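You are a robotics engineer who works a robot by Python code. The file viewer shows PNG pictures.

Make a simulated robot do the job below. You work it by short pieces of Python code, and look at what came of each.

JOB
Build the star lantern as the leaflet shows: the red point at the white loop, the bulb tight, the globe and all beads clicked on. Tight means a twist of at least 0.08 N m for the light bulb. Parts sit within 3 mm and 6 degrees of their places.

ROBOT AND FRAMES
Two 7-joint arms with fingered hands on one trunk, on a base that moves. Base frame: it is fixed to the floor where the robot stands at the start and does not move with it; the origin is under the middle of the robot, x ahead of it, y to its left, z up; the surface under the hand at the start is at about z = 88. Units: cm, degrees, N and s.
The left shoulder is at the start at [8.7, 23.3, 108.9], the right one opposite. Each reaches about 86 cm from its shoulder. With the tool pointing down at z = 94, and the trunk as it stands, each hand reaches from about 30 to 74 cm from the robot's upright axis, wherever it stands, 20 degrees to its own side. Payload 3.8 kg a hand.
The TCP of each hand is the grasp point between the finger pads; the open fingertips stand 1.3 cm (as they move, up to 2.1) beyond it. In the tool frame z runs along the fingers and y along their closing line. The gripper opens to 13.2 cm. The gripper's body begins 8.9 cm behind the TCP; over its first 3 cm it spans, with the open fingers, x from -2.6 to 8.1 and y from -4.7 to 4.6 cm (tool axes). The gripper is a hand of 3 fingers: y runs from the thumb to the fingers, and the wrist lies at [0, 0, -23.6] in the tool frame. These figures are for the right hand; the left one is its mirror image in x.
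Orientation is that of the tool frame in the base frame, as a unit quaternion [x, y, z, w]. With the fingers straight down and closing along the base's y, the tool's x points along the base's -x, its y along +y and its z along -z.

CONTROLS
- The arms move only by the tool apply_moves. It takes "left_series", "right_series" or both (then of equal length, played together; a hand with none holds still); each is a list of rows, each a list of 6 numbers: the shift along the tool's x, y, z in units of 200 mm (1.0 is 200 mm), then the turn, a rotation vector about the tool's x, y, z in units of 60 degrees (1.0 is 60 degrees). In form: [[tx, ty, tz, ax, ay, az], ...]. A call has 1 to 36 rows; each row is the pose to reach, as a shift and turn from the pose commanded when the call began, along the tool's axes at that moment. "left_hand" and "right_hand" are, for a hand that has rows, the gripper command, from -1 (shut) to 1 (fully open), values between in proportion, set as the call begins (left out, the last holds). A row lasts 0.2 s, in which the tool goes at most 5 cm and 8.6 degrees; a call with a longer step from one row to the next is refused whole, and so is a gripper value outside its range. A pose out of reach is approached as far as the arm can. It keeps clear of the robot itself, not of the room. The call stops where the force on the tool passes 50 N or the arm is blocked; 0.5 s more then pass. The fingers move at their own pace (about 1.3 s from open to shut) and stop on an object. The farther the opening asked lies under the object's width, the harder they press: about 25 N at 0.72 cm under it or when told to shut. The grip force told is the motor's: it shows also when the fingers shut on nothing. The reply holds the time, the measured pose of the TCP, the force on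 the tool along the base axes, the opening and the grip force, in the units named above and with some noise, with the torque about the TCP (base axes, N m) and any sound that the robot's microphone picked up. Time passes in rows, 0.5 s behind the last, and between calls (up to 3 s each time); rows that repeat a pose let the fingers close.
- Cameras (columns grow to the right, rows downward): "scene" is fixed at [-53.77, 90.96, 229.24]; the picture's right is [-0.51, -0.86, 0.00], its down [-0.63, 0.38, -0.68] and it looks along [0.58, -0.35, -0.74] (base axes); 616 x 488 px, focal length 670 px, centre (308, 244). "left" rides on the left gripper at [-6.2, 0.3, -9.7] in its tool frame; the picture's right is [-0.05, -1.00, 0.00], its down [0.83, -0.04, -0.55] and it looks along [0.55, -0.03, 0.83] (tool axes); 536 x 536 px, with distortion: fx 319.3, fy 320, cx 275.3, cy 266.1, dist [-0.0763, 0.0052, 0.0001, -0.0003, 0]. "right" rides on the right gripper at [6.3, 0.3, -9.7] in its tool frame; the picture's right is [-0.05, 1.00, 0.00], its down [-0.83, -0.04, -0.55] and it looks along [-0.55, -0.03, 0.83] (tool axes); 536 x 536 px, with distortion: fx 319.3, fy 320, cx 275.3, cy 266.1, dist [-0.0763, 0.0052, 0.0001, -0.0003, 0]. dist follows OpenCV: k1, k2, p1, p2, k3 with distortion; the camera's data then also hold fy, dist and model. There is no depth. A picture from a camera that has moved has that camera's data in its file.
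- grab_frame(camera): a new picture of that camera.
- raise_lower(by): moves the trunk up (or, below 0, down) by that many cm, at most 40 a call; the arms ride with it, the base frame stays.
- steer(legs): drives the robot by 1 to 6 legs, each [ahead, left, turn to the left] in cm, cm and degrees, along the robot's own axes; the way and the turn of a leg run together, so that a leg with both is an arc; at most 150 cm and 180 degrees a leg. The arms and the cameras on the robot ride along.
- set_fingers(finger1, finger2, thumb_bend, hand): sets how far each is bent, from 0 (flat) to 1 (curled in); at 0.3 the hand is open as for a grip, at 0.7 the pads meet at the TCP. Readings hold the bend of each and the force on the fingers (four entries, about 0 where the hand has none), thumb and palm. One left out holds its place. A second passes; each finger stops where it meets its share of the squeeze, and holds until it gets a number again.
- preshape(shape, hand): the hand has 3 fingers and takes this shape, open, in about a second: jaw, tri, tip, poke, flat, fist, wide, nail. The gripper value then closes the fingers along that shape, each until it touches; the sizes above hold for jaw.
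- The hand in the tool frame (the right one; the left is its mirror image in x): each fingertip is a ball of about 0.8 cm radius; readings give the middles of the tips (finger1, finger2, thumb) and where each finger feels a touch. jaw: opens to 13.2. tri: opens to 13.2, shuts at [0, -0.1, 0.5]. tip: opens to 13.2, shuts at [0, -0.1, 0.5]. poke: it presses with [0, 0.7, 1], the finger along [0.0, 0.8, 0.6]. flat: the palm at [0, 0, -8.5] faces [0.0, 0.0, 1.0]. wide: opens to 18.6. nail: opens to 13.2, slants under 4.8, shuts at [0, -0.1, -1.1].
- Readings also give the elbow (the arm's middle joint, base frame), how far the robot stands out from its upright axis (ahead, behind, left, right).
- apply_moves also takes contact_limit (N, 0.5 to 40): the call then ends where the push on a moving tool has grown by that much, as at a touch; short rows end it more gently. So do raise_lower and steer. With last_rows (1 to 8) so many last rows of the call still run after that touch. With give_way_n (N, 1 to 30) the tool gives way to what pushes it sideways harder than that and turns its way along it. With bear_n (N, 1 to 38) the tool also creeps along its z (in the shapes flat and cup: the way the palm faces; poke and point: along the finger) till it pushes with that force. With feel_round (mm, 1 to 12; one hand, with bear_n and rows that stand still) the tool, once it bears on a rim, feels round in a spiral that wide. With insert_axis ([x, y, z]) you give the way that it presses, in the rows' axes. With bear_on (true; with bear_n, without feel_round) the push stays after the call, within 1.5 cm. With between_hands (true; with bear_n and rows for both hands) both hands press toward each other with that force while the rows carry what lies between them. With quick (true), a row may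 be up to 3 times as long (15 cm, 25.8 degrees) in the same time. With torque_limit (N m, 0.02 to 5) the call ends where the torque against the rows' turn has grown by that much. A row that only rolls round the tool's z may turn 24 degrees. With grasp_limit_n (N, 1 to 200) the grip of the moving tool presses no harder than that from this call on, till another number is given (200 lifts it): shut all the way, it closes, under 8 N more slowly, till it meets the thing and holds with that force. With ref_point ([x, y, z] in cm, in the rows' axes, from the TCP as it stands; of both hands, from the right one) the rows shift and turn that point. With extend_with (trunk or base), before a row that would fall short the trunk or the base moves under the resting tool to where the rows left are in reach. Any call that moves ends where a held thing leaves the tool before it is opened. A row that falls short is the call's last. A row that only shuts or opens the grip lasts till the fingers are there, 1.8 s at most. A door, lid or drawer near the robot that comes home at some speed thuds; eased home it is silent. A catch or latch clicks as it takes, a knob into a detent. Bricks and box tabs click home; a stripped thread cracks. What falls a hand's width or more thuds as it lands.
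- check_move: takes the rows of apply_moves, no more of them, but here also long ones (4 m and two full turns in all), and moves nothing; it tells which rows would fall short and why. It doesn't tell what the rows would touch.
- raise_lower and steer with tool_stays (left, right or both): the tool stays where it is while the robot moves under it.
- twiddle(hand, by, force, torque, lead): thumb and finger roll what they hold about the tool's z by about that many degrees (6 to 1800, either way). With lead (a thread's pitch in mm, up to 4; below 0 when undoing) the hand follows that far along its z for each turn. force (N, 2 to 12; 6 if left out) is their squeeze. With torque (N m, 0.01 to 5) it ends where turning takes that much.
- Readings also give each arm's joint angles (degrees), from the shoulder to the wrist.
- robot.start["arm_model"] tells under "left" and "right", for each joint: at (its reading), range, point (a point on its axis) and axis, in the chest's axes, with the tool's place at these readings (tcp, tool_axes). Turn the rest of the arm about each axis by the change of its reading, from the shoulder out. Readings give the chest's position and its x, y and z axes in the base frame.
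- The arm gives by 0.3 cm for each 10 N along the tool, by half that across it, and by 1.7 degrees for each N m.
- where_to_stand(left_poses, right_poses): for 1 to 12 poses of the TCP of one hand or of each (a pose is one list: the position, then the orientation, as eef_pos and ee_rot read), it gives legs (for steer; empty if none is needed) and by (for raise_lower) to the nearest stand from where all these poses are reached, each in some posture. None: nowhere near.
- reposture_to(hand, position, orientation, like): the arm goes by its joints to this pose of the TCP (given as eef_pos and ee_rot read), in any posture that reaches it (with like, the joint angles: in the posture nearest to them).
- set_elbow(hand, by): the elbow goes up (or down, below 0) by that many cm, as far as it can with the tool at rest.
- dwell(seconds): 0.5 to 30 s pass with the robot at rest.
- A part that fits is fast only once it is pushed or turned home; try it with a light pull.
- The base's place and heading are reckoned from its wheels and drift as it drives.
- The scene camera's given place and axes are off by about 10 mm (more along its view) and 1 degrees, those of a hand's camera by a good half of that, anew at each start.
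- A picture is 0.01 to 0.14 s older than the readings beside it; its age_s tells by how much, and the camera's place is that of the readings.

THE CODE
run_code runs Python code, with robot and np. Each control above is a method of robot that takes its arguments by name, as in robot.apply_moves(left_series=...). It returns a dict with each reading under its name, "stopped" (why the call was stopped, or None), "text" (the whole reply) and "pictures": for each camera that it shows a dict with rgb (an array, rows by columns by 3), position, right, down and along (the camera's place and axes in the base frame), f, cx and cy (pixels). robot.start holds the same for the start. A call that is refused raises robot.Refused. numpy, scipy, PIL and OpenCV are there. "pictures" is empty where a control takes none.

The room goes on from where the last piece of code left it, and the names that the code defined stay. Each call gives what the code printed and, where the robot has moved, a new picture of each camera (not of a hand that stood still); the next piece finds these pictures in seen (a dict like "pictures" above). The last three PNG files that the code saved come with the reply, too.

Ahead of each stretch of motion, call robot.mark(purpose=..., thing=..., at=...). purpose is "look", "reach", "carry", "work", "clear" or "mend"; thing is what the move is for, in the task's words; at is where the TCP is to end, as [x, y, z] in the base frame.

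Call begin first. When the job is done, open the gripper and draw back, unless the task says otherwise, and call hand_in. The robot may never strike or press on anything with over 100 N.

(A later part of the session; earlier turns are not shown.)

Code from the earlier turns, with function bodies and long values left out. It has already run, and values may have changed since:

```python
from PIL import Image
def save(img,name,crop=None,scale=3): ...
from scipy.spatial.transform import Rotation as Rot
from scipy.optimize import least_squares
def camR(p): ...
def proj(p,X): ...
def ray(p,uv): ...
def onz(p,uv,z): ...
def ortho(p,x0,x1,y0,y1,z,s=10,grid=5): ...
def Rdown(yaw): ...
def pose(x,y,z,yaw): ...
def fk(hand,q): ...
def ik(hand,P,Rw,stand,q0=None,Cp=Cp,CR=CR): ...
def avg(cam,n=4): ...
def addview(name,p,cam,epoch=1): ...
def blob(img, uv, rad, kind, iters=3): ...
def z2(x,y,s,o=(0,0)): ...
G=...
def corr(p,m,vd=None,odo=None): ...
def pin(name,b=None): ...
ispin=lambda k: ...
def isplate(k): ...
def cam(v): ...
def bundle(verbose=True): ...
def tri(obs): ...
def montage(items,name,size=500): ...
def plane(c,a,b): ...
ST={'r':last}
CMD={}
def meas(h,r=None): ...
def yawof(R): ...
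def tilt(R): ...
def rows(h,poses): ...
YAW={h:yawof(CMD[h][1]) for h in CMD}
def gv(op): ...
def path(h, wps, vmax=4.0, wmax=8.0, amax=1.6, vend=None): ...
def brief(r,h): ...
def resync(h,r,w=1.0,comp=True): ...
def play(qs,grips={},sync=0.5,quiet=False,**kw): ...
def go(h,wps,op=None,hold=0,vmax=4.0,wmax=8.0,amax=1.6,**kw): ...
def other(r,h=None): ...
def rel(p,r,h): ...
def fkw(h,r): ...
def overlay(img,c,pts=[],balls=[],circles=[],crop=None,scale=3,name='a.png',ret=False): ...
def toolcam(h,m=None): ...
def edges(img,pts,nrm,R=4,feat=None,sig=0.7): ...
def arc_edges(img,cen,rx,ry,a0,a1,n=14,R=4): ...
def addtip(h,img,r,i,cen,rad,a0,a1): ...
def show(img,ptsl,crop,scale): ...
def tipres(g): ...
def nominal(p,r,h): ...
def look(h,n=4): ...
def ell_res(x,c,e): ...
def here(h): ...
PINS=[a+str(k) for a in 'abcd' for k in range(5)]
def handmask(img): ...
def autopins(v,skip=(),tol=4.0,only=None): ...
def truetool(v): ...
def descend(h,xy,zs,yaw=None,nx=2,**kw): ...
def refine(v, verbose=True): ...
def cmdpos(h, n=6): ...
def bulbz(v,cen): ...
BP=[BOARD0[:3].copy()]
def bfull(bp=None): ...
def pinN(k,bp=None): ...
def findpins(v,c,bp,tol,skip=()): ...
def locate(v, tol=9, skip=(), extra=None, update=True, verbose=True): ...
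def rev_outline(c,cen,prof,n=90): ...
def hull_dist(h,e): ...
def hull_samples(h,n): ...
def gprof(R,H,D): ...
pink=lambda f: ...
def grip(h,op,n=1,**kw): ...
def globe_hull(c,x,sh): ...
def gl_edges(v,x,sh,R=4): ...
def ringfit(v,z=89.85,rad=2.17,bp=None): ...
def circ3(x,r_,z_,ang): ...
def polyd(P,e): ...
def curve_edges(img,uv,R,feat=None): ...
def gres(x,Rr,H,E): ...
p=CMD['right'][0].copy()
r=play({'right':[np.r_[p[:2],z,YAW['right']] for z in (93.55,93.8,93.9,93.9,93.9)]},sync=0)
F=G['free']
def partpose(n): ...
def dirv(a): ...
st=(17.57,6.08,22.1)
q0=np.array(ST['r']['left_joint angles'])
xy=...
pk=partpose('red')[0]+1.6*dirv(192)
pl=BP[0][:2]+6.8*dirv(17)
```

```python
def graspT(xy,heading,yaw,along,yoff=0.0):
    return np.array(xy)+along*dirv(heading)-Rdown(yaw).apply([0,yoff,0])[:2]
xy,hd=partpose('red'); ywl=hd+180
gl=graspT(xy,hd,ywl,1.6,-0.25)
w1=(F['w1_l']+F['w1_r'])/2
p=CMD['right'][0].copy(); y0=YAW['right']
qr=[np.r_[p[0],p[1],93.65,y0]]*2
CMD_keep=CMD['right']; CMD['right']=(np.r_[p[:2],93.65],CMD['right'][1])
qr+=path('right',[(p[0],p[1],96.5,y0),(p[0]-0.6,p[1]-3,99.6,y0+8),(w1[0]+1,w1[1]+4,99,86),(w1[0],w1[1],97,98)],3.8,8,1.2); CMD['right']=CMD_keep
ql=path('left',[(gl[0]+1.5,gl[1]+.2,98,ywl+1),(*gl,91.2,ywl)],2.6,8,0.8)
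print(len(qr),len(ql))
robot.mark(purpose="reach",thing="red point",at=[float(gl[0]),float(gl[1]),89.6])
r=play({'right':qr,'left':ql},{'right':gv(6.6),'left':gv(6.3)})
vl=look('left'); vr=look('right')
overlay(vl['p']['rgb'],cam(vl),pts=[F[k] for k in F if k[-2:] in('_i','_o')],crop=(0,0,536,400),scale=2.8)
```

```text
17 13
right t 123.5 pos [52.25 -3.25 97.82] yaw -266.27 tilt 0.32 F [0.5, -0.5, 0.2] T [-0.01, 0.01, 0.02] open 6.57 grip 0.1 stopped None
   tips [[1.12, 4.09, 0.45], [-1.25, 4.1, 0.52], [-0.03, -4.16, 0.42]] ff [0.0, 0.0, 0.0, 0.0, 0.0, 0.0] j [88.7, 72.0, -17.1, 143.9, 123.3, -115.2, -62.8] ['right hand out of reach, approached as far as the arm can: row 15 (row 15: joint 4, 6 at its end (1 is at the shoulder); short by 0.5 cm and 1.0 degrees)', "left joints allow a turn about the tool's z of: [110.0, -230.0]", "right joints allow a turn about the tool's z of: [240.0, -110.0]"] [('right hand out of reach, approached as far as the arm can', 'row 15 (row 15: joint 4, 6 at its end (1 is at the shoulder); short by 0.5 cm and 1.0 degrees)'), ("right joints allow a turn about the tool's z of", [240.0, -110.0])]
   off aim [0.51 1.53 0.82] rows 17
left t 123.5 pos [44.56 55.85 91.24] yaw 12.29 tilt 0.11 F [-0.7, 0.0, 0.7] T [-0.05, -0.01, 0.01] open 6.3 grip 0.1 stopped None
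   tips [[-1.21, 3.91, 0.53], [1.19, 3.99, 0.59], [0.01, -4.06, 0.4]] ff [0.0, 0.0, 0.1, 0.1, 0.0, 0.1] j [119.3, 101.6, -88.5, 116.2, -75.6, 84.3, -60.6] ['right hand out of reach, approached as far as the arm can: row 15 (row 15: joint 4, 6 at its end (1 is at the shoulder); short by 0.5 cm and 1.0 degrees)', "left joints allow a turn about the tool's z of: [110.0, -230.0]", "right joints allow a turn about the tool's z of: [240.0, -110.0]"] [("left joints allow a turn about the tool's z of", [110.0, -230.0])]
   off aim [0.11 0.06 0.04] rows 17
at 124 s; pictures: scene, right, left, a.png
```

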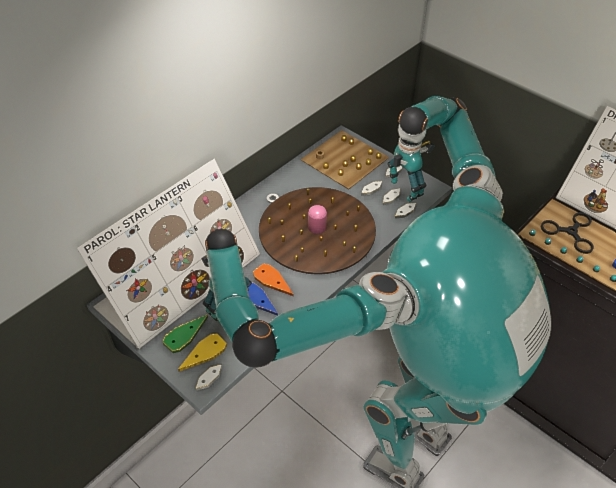

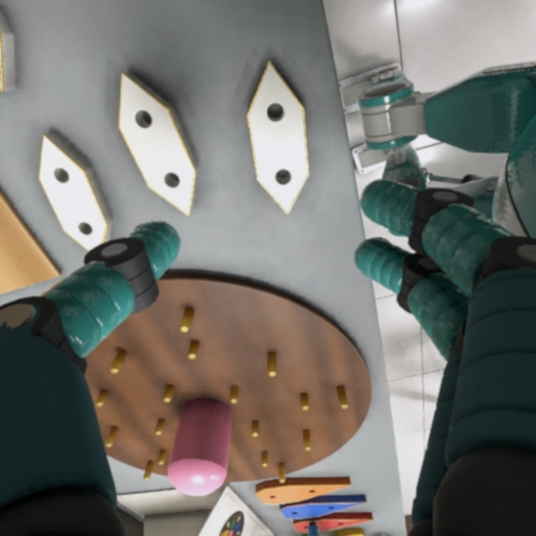

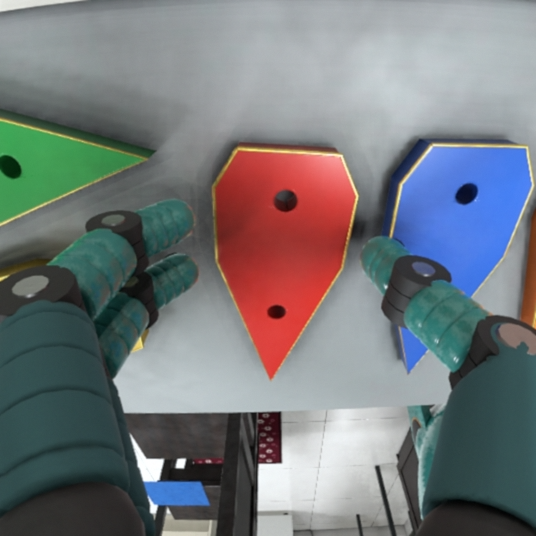

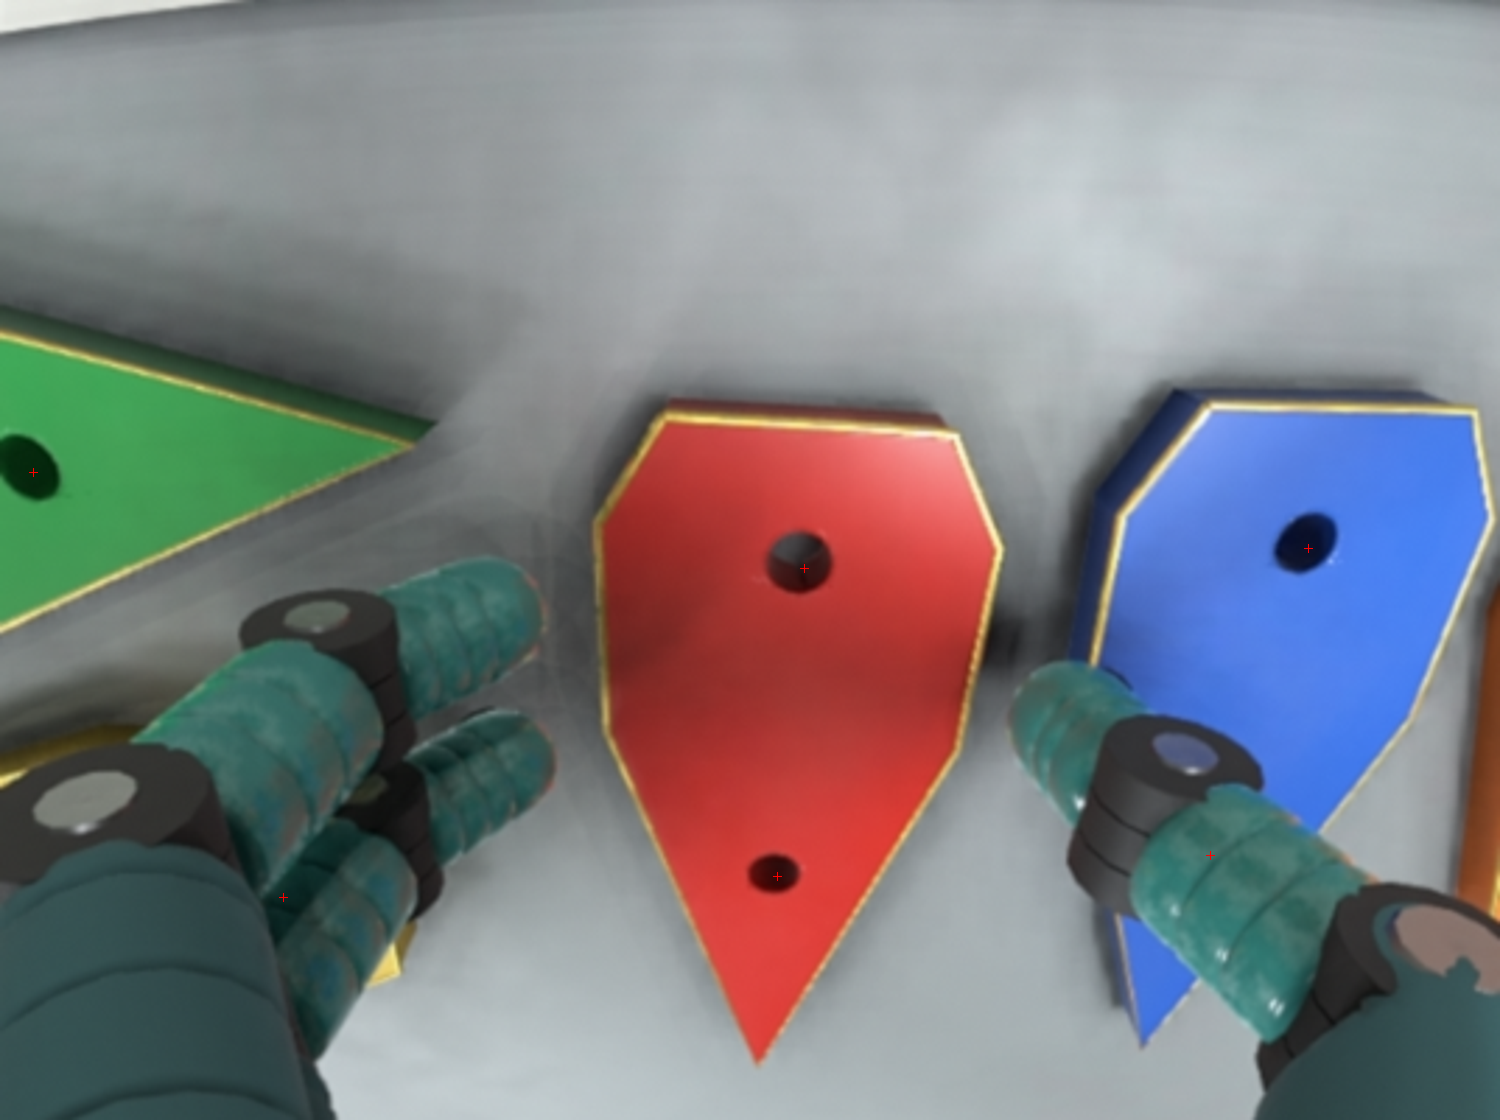

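```python
YAW['right']=yawof(CMD['right'][1])%360
def hole(v,X,c=None,rad=0.425,R=3.0,it=2,col=None,dbg=None):
    # centre of a hole's top rim, from its edge, on the level of X
    c=c or cam(v); X=np.array(X,float); img=v['p']['rgb']; a=np.linspace(0,2*np.pi,24,endpoint=False)
    dep=(X-c['position'])@c['along']; b=blob(img,proj(c,X)[0],rad*320/dep*1.05,'dark',4)
    if b is not None and np.linalg.norm(b-proj(c,X)[0])<rad*320/dep*1.3: X=onz(c,b,X[2])[0]
    for i in range(it):
        uv=proj(c,X+rad*np.c_[np.cos(a),np.sin(a),0*a]); nr=uv-proj(c,X); nr/=np.linalg.norm(nr,axis=1,keepdims=True)
        e,st=edges(img,uv,nr,min(R,0.5*rad*320/dep+.5)); W=onz(c,e,X[2])
        s=least_squares(lambda x:np.linalg.norm(W[:,:2]-x[:2],axis=1)-x[2],np.r_[X[:2],rad],loss='soft_l1',f_scale=.015); X=np.r_[s.x[:2],X[2]]; rad=s.x[2]
    if dbg is not None: dbg.append(e)
    return proj(c,X)[0],X,rad,np.abs(s.fun).mean()
for v,ks in ((vl,['red_i','red_o','blue_i']),(vr,['w1_l','w1_r','w2_l','w2_r','w3_l','w3_r'])):
    for k in ks:
        uv,X,rad,e=hole(v,F[k]); v['obs'][k]=uv; print(k,uv,X-F[k],round(rad,3),round(e,3))
vl['obs']['green_o']=blob(vl['p']['rgb'],z2(28,467,2.8),5,'dark') if False else np.array(z2(28,467,2.8))
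im=vl['p']['rgb']; r=ST['r']
e4=[addtip('left',im,r,2,z2(1070,720,2.8),(21.5,21),75,215),addtip('left',im,r,0,z2(483,617,2.8),(22.5,22),-50,90),addtip('left',im,r,1,z2(497,765,2.8),(20.5,20),-45,60)]
bundle(); F=G['free']
print([np.round(x.mean(),2) for x in tipres(G)])
Image.fromarray(show(im,e4,(120,170,440,330),4)).save('a.png')
c=cam(vl); t,R=truetool(vl); zt=G['zplate']
loc=lambda uv,z=None:R.inv().apply(onz(c,uv,zt if z is None else z)-t)
print('red',loc([z2(x,y,2.8) for x,y in [(667,410),(959,432),(1004,548),(961,752),(759,1068),(603,725),(594,524)]]))
print('blue',loc([z2(x,y,2.8) for x,y in [(1208,402),(1116,514),(1090,660)]]))
tc=toolcam('left')
for e,X in zip(e4,[r['left_fingertips'][i] for i in (2,0,1)]):
    d=ray(tc,e); s=least_squares(lambda x:np.linalg.norm(np.cross(d,np.r_[x[:2],X[2]]-tc['position']),axis=1)-0.8,X[:2]); print(X,s.x)
```

```text
red_i [285.18 200.66] [0.05 0.09 0.  ] 0.46 0.003
red_o [276.05 311.64] [0.03 0.07 0.  ] 0.445 0.002
blue_i [466.23 193.65] [0.06 0.06 0.  ] 0.452 0.003
w1_l [282.75 176.64] [0.09 0.08 0.  ] 0.442 0.003
w1_r [274.97 111.99] [0.07 0.11 0.  ] 0.446 0.006
w2_l [171.53 179.78] [0.05 0.08 0.  ] 0.433 0.002
w2_r [143.02 118.83] [0.03 0.09 0.  ] 0.443 0.003
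w3_l [ 84.94 228.2 ] [0.05 0.05 0.  ] 0.424 0.002
w3_r [ 61.04 175.06] [0.03 0.06 0.  ] 0.433 0.004
scene1 37 rms 0.19 [] None
left0 16 rms 0.14 [] [-0.03  0.    0.03 -0.04  0.04  0.02]
left1 13 rms 0.06 [] [ 0.03  0.01 -0.01  0.03 -0.04  0.04]
right0 22 rms 0.21 [] [ 0.03 -0.01 -0.02 -0.02  0.01 -0.1 ]
right1 19 rms 0.13 [] [ 0.01  0.06 -0.    0.06 -0.02  0.03]
scene0 9 rms 0.11 [] None
right2 7 rms 0.10 [] [-0.01  0.05  0.05  0.02  0.    0.03]
right3 2 rms 0.10 [] [-0.04 -0.08 -0.02 -0.02  0.    0.02]
right5 11 rms 0.42 [('d0', [-0.2, -1.6])] [-0.02  0.03 -0.05 -0.04  0.1  -0.02]
right6 9 rms 0.25 [] [ 0.08 -0.04  0.01 -0.   -0.1  -0.02]
left14 4 rms 0.03 [] [-0.01 -0.02 -0.    0.    0.    0.01]
right15 6 rms 0.07 [] [-0.03 -0.02  0.01 -0.01  0.    0.01]
left [-0.19 -0.01 -0.29 -0.1   1.1   0.  ] sd [0.03 0.04 0.04 0.13 0.1  0.09]
right [0.08 0.81 0.11 0.36 0.2  0.3 ] sd [0.03 0.03 0.04 0.07 0.07 0.07]
scene [ 0.28 -1.12  0.24 -1.1  -0.23 -0.61] sd [0.59 0.56 0.36 0.17 0.18 0.12]
odo [ 0.05 -0.28  0.41]
board [58.76 21.22 17.14  5.21 11.   10.19 13.8  90.56 91.16] sd [0.03 0.03 0.06 0.01 0.02 0.02 0.02 0.05 0.04]
zplate 89.36982100487802 0.042972119152990755
[np.float64(0.05), np.float64(-0.01), np.float64(-0.07), np.float64(-0.02), np.float64(-0.01), np.float64(0.04), np.float64(-0.01), np.float64(-0.02), np.float64(0.04), np.float64(0.04), np.float64(-0.08), np.float64(-0.0)]
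red [[-3.56  1.64  1.81]
 [-3.51 -2.17  1.81]
 [-1.96 -3.08  1.81]
 [ 1.49 -3.08  1.8 ]
 [ 9.72 -0.26  1.78]
 [ 1.28  2.64  1.8 ]
 [-1.99  2.64  1.81]]
blue [[-4.15 -5.41  1.82]
 [-2.56 -4.56  1.81]
 [-0.28 -4.77  1.81]]
[0.01, -4.06, 0.4] [-0.08 -4.04]
[-1.21, 3.91, 0.53] [-1.1   3.99]
[1.19, 3.99, 0.59] [1.26 3.99]
at 124 s; pictures: a.png
```

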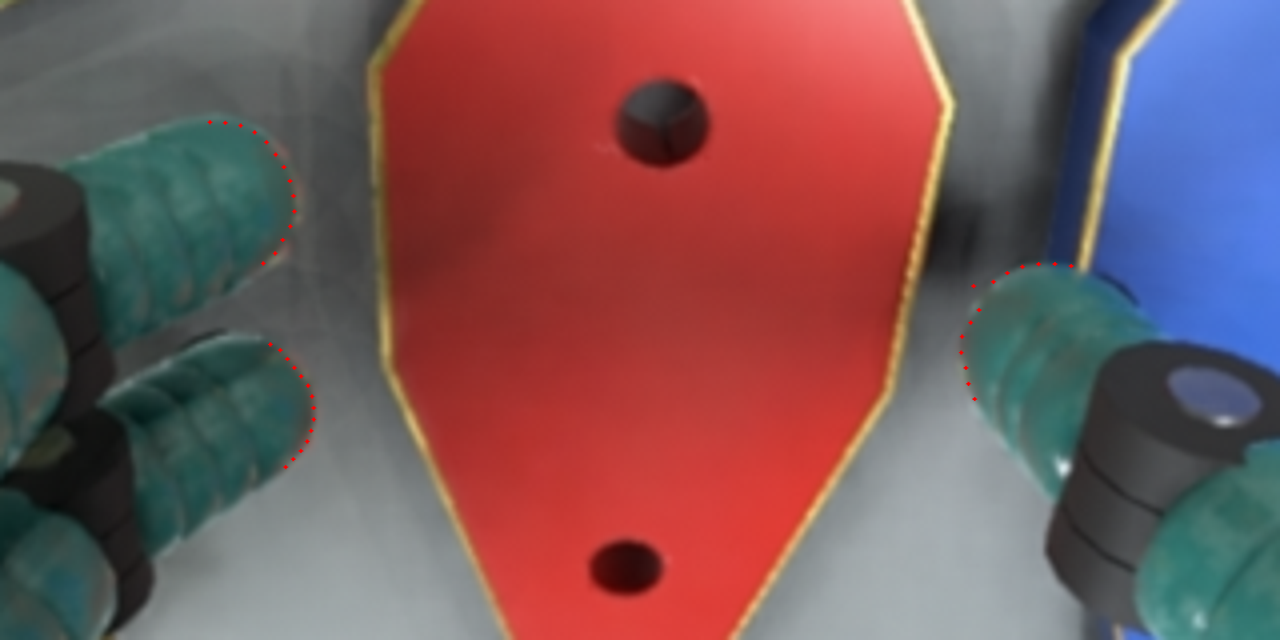

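```python
xy=(CMD['left'][0]+CMD['left'][1].apply([-0.1,0.12,0]))[:2]
r=descend('left',xy,[90.95,90.65,90.35,90.1,89.9,89.75,89.6,89.47,89.35,89.25],contact_limit=2.0)
vl2=look('left')
save(vl2['p']['rgb'],'a.png',(100,120,500,400),3.5)
```

```text
left t 125.9 pos [44.64 55.99 89.46] yaw 12.29 tilt 0.11 F [0.3, -0.3, 0.5] T [0.04, 0.03, -0.03] open 6.3 grip 0.0 stopped stopped in row 10 (left hand): the force on the tool changed by as much as was asked; the commanded pose now lies on the row's line, as far along as the tool got
   tips [[-1.21, 3.91, 0.53], [1.19, 3.99, 0.59], [-0.08, -4.0, 0.46]] ff [0.0, 0.3, 0.1, 0.1, 0.0, 0.1] j [117.2, 101.2, -89.1, 116.5, -77.1, 82.0, -60.4] ["left joints allow a turn about the tool's z of: [110.0, -230.0]", "stopped in row 10 (left hand): the force on the tool changed by as much as was asked; the commanded pose now lies on the row's line, as far along as the tool got"] [('left_touch', [None, [1.34, 4.0, 1.45], None]), ("left joints allow a turn about the tool's z of", [110.0, -230.0])]
   off aim [0.06 0.03 0.21] rows 10
at 126 s; pictures: scene, left, a.png
```

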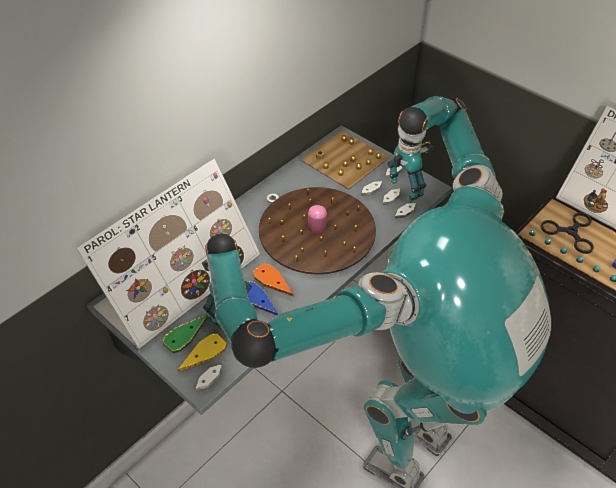

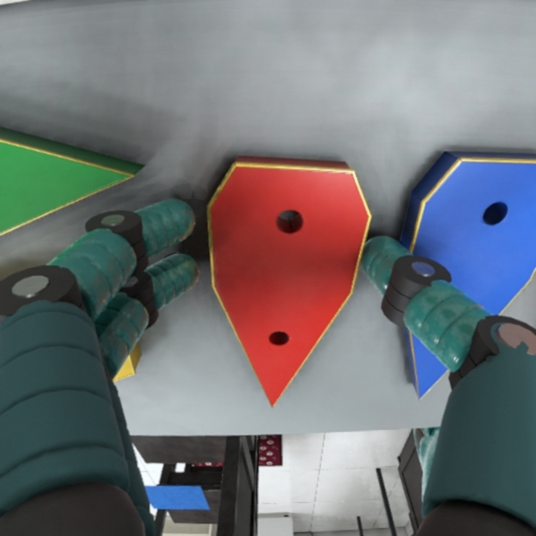

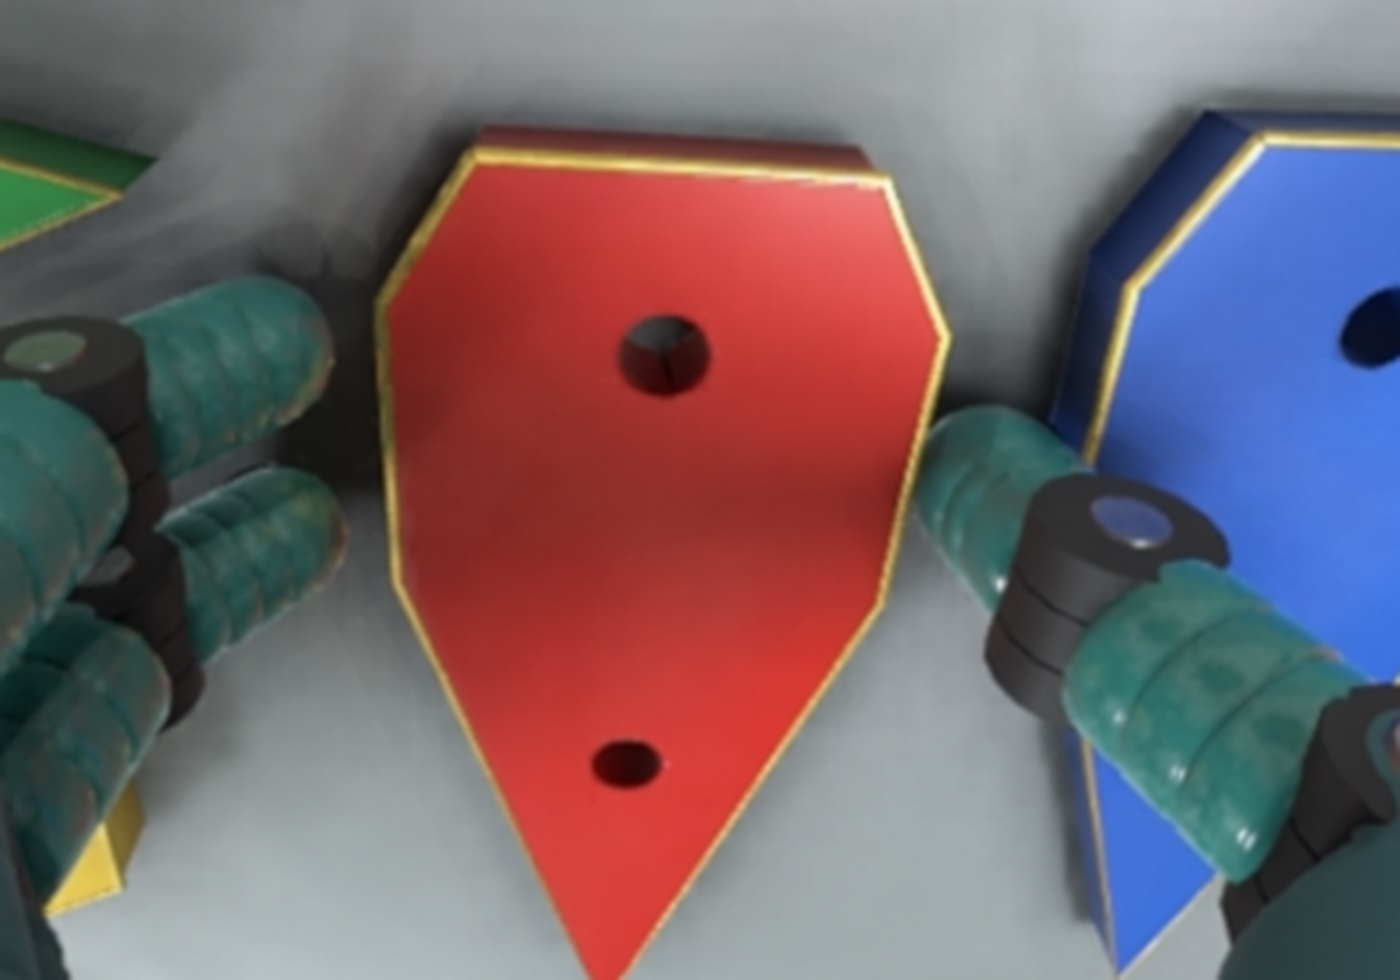

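```python
for k in ['red_i','red_o','blue_i']:
    uv,X,rad,e=hole(vl2,F[k]); print(k,X-F[k],round(rad,3))
r=grip('left',0,grasp_limit_n=12)
def inhand(v,h,guess,ztop):
    tc=toolcam(h); out=[]
    for g in guess:
        uv,X,rad,e=hole(v,[g[0],g[1],ztop],c=tc,rad=0.45); out.append(X)
        print('  hole',X,'r %.3f e %.3f'%(rad,e))
    print('  apart %.3f'%np.linalg.norm(out[0]-out[1])); return np.array(out)
vl3=look('left')
H=inhand(vl3,'left',[(-1.5,0),(4.3,0)],0.1)
save(vl3['p']['rgb'],'a.png',(100,120,500,400),3.5)
```

```text
red_i [0.03 0.05 0.  ] 0.455
red_o [0.04 0.05 0.  ] 0.44
blue_i [ 0.06 -0.09  0.  ] 0.451
left t 127.2 pos [44.65 56.   89.46] yaw 12.29 tilt 0.23 F [-0.3, 0.1, 0.1] T [-0.03, -0.03, 0.01] open 5.08 grip 11.7 stopped None
   tips [[-1.24, 3.45, 0.52], [1.2, 3.45, 0.51], [-0.02, -3.37, 0.35]] ff [6.1, 5.9, 0.1, 0.0, 11.4, 0.0] j [117.2, 101.2, -89.1, 116.5, -77.1, 81.9, -60.5] ["left joints allow a turn about the tool's z of: [110.0, -230.0]"] [('left_mean force', [-0.08, 0.26, 0.8]), ('left_touch', [[-1.19, 2.93, 0.58], [1.21, 2.72, 0.67], [0.08, -2.85, 0.34]]), ("left joints allow a turn about the tool's z of", [110.0, -230.0])]
  hole [-1.42  0.02  0.1 ] r 0.457 e 0.004
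  hole [ 4.37 -0.1   0.1 ] r 0.444 e 0.004
  apart 5.792
at 127 s; pictures: scene, left, a.png
```

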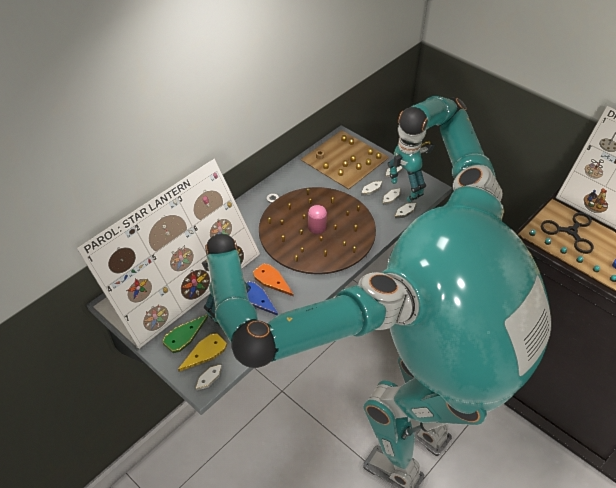

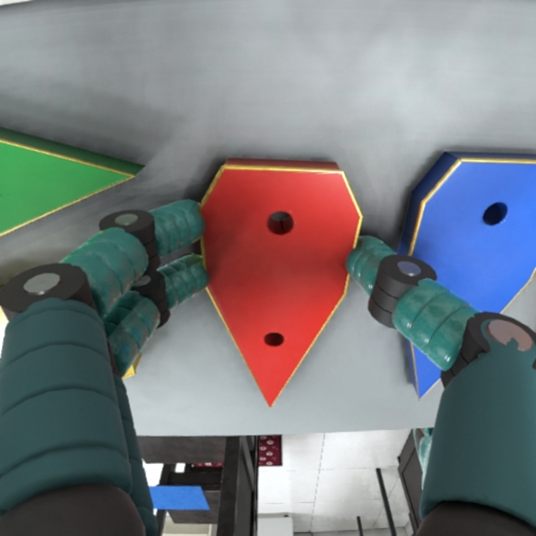

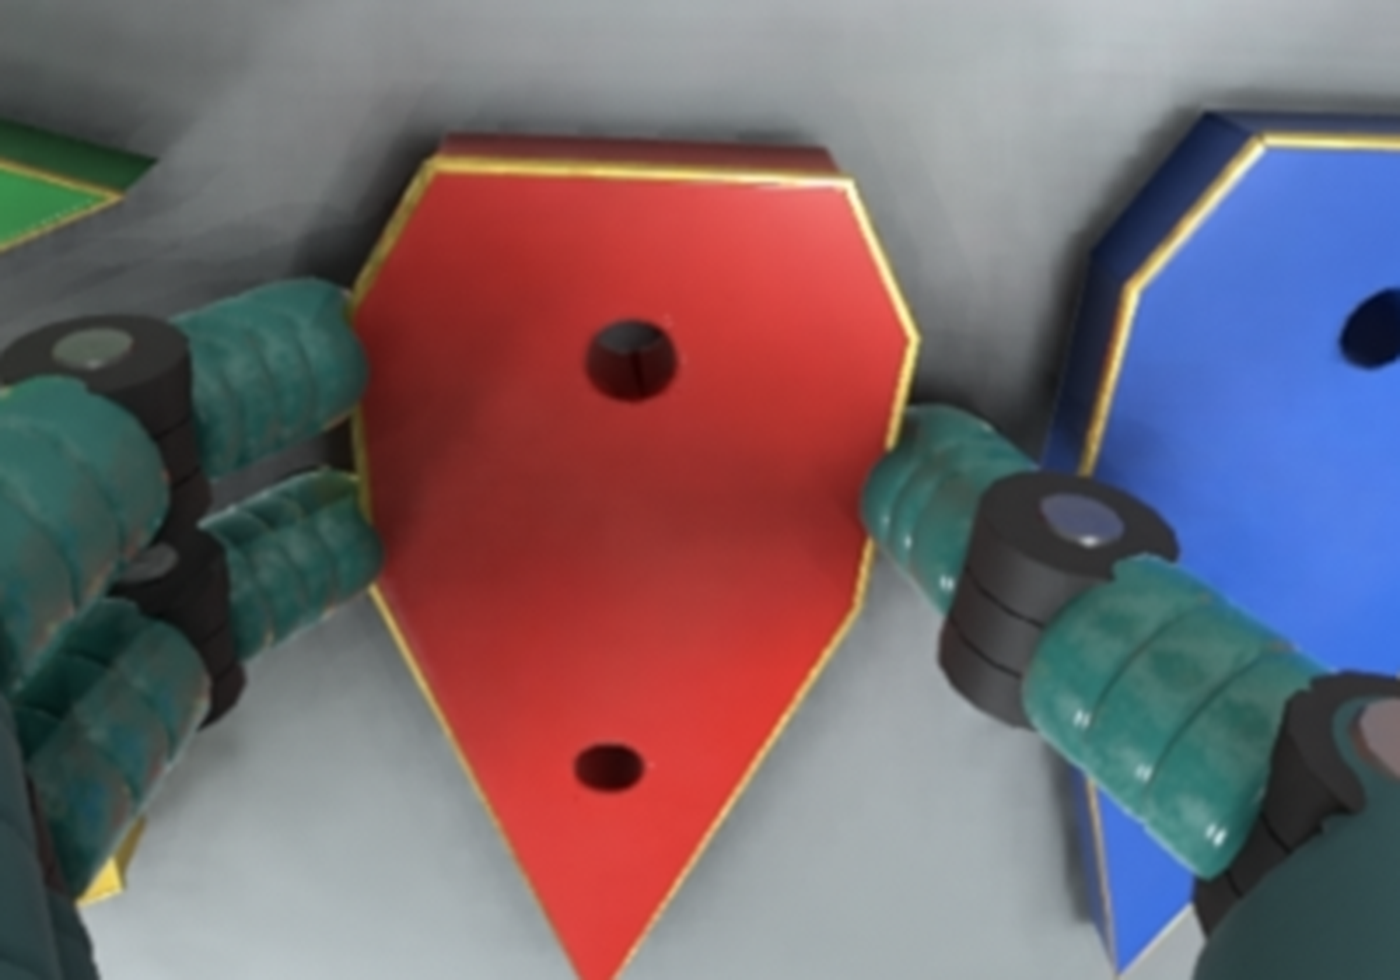

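```python
locate(vr,tol=5)
def placepose(H,pa,pb,yaw0):
    # TCP place and yaw that put the in-hand holes H over the pins pa, pb
    hv=Rdown(0).apply(H[1]-H[0]); pv=pb-pa
    yaw=np.degrees(np.arctan2(pv[1],pv[0])-np.arctan2(hv[1],hv[0])); yaw=yaw0+(yaw-yaw0+180)%360-180
    xy=((pa+pb)/2)[:2]-Rdown(yaw).apply(H.mean(0))[:2]
    return xy,yaw
def chk(h,q):
    tx=robot.check_move(**{h+'_series':[[float(x) for x in a] for a in rows(h,[(a[:3],Rdown(a[3])) for a in q])]})['text']; print(len(q),'rows:',tx.split('\n')[0]); return tx.startswith('every row')
xy,yw=placepose(H,pinN('a0'),pinN('b0'),197); print(xy,yw)
p=CMD['left'][0].copy(); y0=YAW['left']; u=dirv(BP[0][2])
wps=[(p[0],p[1],91.8,y0),(p[0]+2,p[1]-3,96,y0+12),(56,38,99.6,100),(*(xy+1.6*u+[-1,3]),99.0,yw-18),(*(xy+0.9*u),95.8,yw),(*(xy+0.1*u),93.05,yw)]
q=path('left',wps,4.0,14,1.2); q=q+[q[-1]]
print(np.round(q,1)); chk('left',q)
```

```text
right15 pins ['a0', 'a2', 'a3', 'a4', 'b0', 'b2', 'b3', 'b4', 'c0', 'c1', 'c2', 'c3', 'c4', 'd0', 'd1', 'd2', 'd3'] board [58.74 21.43 17.02] moved [-0.    0.08 -0.01] vd [ 0.04 -0.06  0.1 ] rms 0.18 []
[65.08 23.36] 195.8501824686677
[[ 44.6  56.   90.2  12.3]
 [ 44.7  56.   92.   12.3]
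 [ 45.5  54.7  94.5  17.1]
 [ 47.3  52.   96.5  28.5]
 [ 49.1  49.1  97.6  42. ]
 [ 50.7  46.3  98.5  55.5]
 [ 52.3  43.6  99.1  69. ]
 [ 53.9  41.1  99.4  82.5]
 [ 55.5  38.7  99.6  96.1]
 [ 57.3  36.5  99.6 109.6]
 [ 59.3  34.5  99.6 123.1]
 [ 61.3  32.7  99.5 136.6]
 [ 63.2  30.9  99.4 150.1]
 [ 64.7  29.   99.2 163.6]
 [ 65.6  27.   99.  176.8]
 [ 65.8  25.2  98.1 187.8]
 [ 65.9  23.8  96.3 195.4]
 [ 65.7  23.5  94.6 195.9]
 [ 65.3  23.4  93.5 195.9]
 [ 65.2  23.4  93.  195.9]
 [ 65.2  23.4  93.  195.9]]
21 rows: left hand would fall short: row 17, 18, 19, 20, 21 (row 17: joint 7 at its end (1 is at the shoulder); short by 0.2 cm and 30.0 degrees; another posture of the arm reaches the last pose; with extend_with the robot looks for a place from which the rows are in reach)
at 127 s; pictures: scene
```

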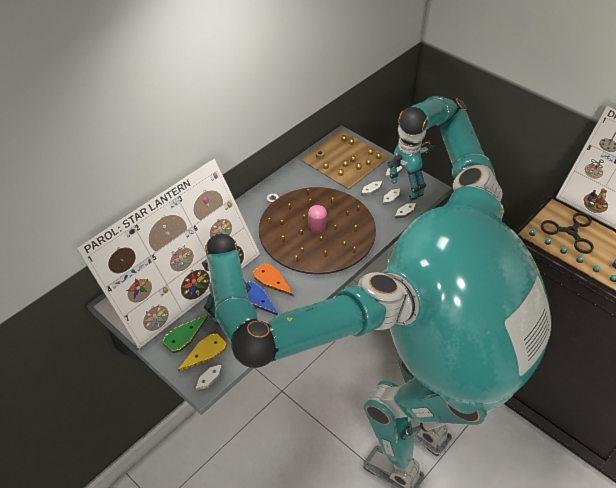

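```python
def rows(h,poses):
    p0,R0=CMD[h]; out=[]; prev=np.zeros(3)
    for p,R in poses:
        rv=(R0.inv()*R).as_rotvec(); n=np.linalg.norm(rv)
        if n>1e-6:
            alt=rv*(n-2*np.pi)/n
            if np.linalg.norm(alt-prev)<np.linalg.norm(rv-prev): rv=alt
        prev=rv; out.append(list(R0.inv().apply(np.array(p)-p0)/20)+list(np.degrees(rv)/60))
    return out
chk('left',q)
```

```text
21 rows: every row is in reach
at 127 s; pictures: scene
```

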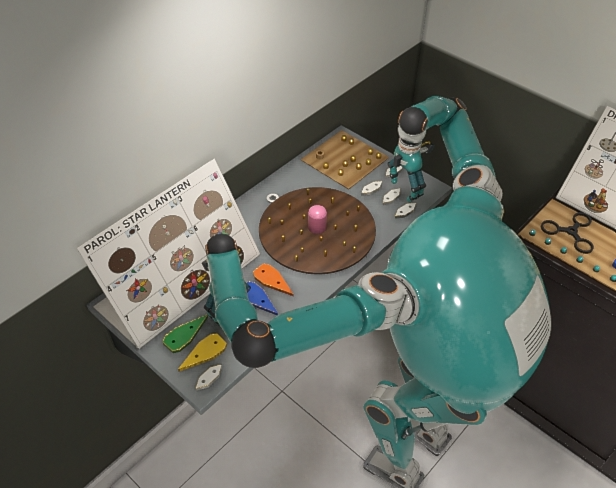

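```python
robot.mark(purpose="carry",thing="red point",at=[float(xy[0]),float(xy[1]),90.4])
try:
    r=play({'left':q})
except robot.Refused as e:
    print('refused',e); q=path('left',wps,4.0,8.3,1.2); q=q+[q[-1]]; print(len(q)); r=play({'left':q})
vh=look('left')
H2=inhand(vh,'left',H[:,:2],0.1)
locate(vh,skip=['a0','b0'])
overlay(vh['p']['rgb'],cam(vh),pts=[pinN(k) for k in PINS],scale=2.6)
```

```text
refused row 4 steps farther than a row can; nothing moved
29
left t 133.1 pos [65.06 23.32 92.9 ] yaw -164.26 tilt 0.26 F [0.2, 1.0, 0.0] T [-0.04, 0.02, -0.02] open 5.08 grip 11.8 stopped None
   tips [[-1.24, 3.45, 0.52], [1.2, 3.45, 0.51], [-0.02, -3.37, 0.35]] ff [5.9, 5.6, 0.1, 0.0, 11.4, 0.1] j [141.4, 38.4, -101.4, 86.0, -61.1, 75.7, 153.2] ["left joints allow a turn about the tool's z of: [330.0, -50.0]"] [('left_touch', [[-1.25, 2.9, 0.46], [1.08, 2.83, 0.53], [0.03, -2.75, 0.35]]), ("left joints allow a turn about the tool's z of", [330.0, -50.0])]
   off aim [-0.12 -0.07 -0.15] rows 29
  hole [-1.42  0.01  0.1 ] r 0.456 e 0.004
  hole [ 4.35 -0.1   0.1 ] r 0.437 e 0.010
  apart 5.775
left18 pins ['a1', 'a4'] board [58.49 21.57 16.83] moved [-0.25  0.14 -0.19] vd [ 0.09 -0.    0.02] rms 0.12 []
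at 133 s; pictures: scene, left, a.png
```

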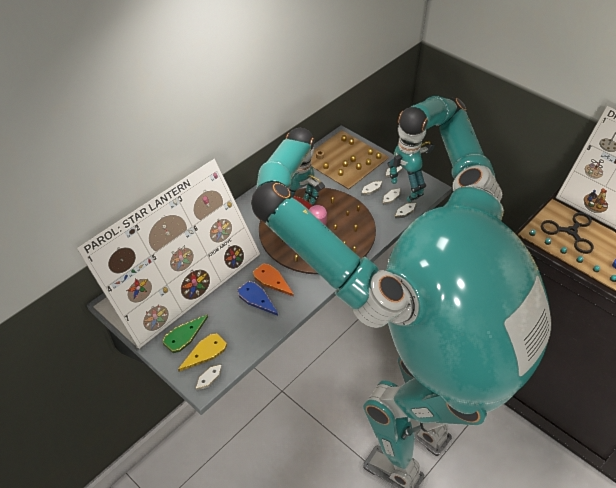

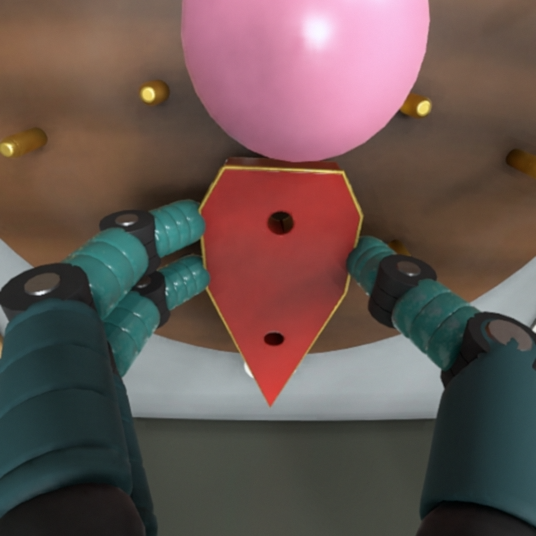

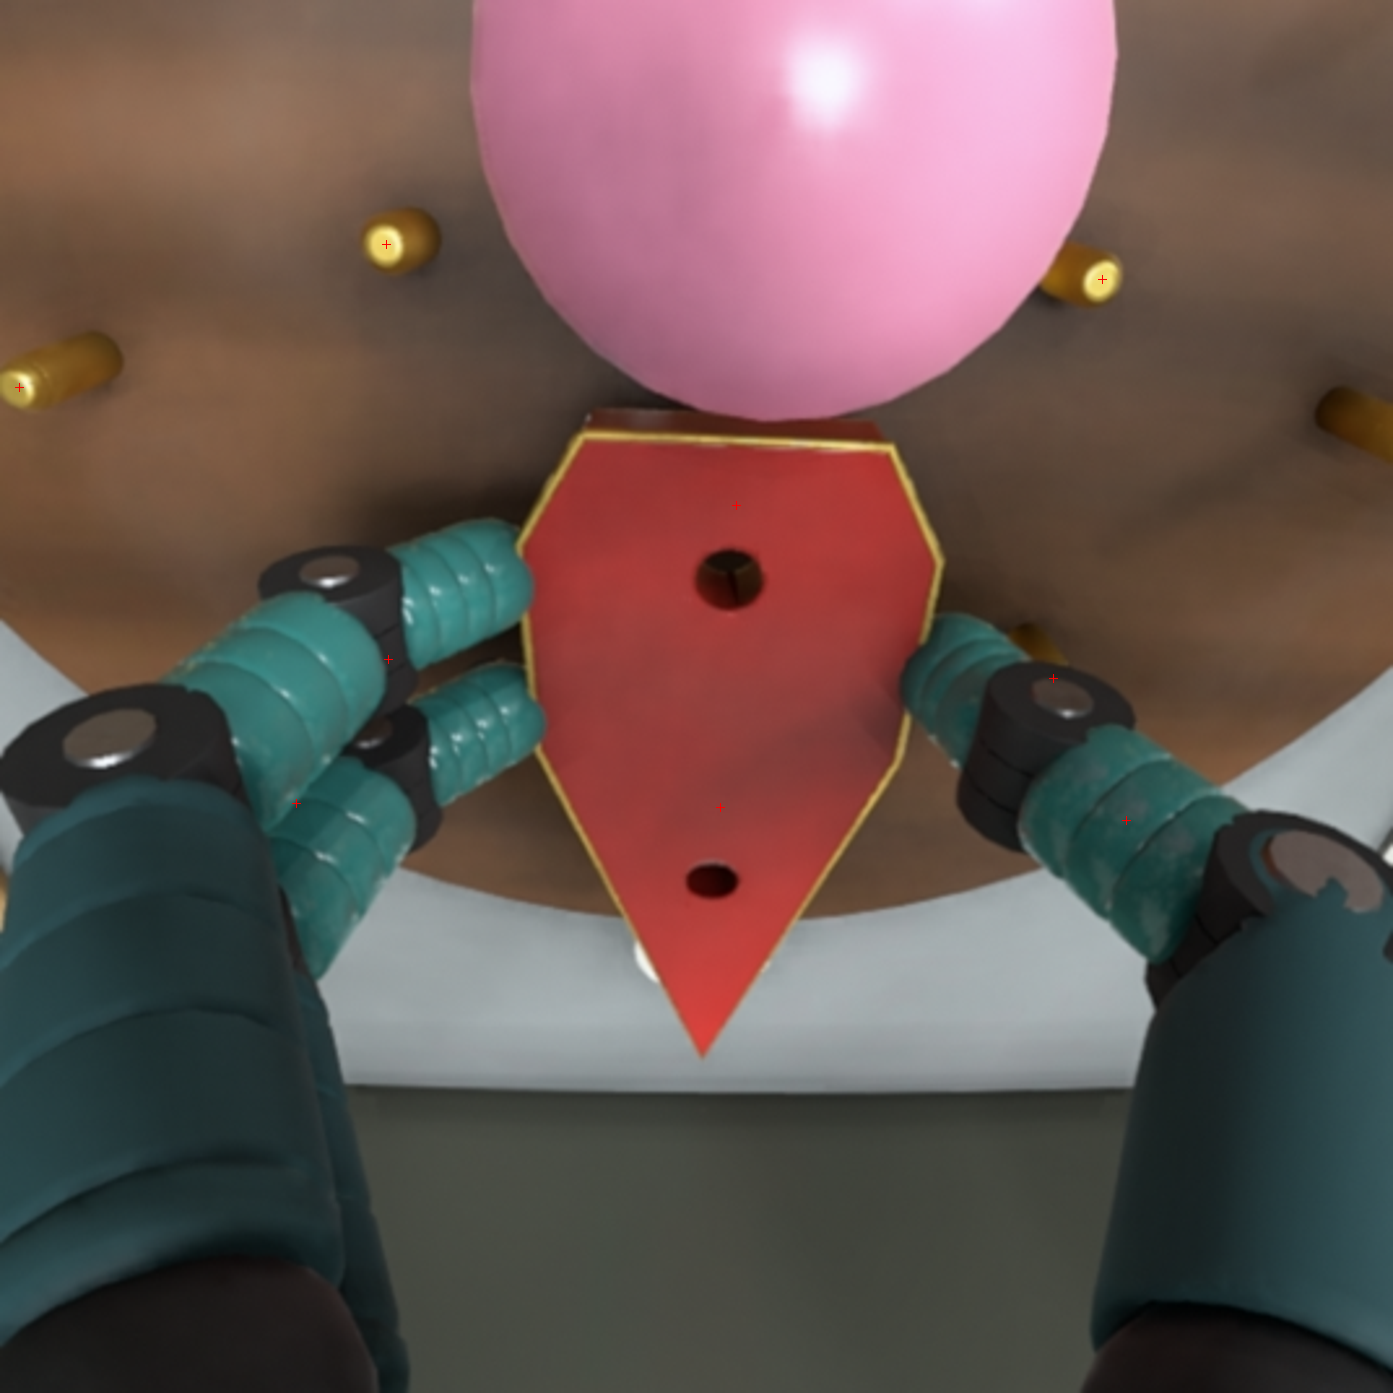

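```python
def correction(v,h,H,ka,kb):
    t,R=truetool(v); W=t+R.apply(H+[0,0,0.6]); P=np.array([pinN(ka,v['bp']),pinN(kb,v['bp'])])
    dw=W[1]-W[0]; dp=P[1]-P[0]; dy=np.degrees(np.arctan2(dp[1],dp[0])-np.arctan2(dw[1],dw[0])); dy=(dy+180)%360-180
    mid=t+Rot.from_euler('z',dy,degrees=True).apply(W.mean(0)-t); d=(P.mean(0)-mid)[:2]
    print('correction',d,'yaw %.2f'%dy,'tool z %.2f tilt %.2f'%(t[2],tilt(R)),'holes off',(P-W)[:,:2].ravel()); return d,dy
BP[0]=np.array([58.6,21.5,17.0])
locate(vh,skip=['a0','b0'],extra={'b4':np.array(z2(18,389,2.6))})
d,dy=correction(vh,'left',H2,'a0','b0')
z0=CMD['left'][0][2]
r=descend('left',CMD['left'][0][:2]+d,[z0-0.05,z0-0.2]+list(np.arange(z0-0.45,90.9,-0.28))+list(np.arange(90.75,89.95,-0.14)),yaw=YAW['left']+dy,contact_limit=3.0)
vp=look('left')
save(vp['p']['rgb'],'a.png',(100,120,500,420),3.5)
```

```text
left18 pins ['a1', 'a4', 'b4'] board [58.5  21.57 16.87] moved [-0.1   0.07 -0.13] vd [0.07 0.02 0.03] rms 0.24 []
correction [-0.19  0.12] yaw 0.01 tool z 93.00 tilt 0.23 holes off [-0.2   0.12 -0.18  0.12]
left t 136.5 pos [64.96 23.41 90.42] yaw -164.26 tilt 0.36 F [0.8, -0.2, 1.0] T [0.02, -0.01, -0.05] open 5.08 grip 12.4 stopped stopped in row 14 (left hand): the force on the tool changed by as much as was asked; the commanded pose now lies on the row's line, as far along as the tool got
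   tips [[-1.24, 3.45, 0.52], [1.2, 3.45, 0.51], [-0.02, -3.37, 0.35]] ff [6.4, 6.4, 0.0, 0.0, 12.1, 0.0] j [139.2, 38.4, -102.3, 87.6, -62.8, 73.0, 153.9] ["left joints allow a turn about the tool's z of: [330.0, -50.0]", "stopped in row 14 (left hand): the force on the tool changed by as much as was asked; the commanded pose now lies on the row's line, as far along as the tool got"] [('left_touch', [[-1.13, 2.87, 0.51], [1.22, 2.74, 0.57], [-0.05, -2.78, 0.43]]), ("left joints allow a turn about the tool's z of", [330.0, -50.0])]
   off aim [ 0.03 -0.07  0.37] rows 14
at 136 s; pictures: scene, left, a.png
```

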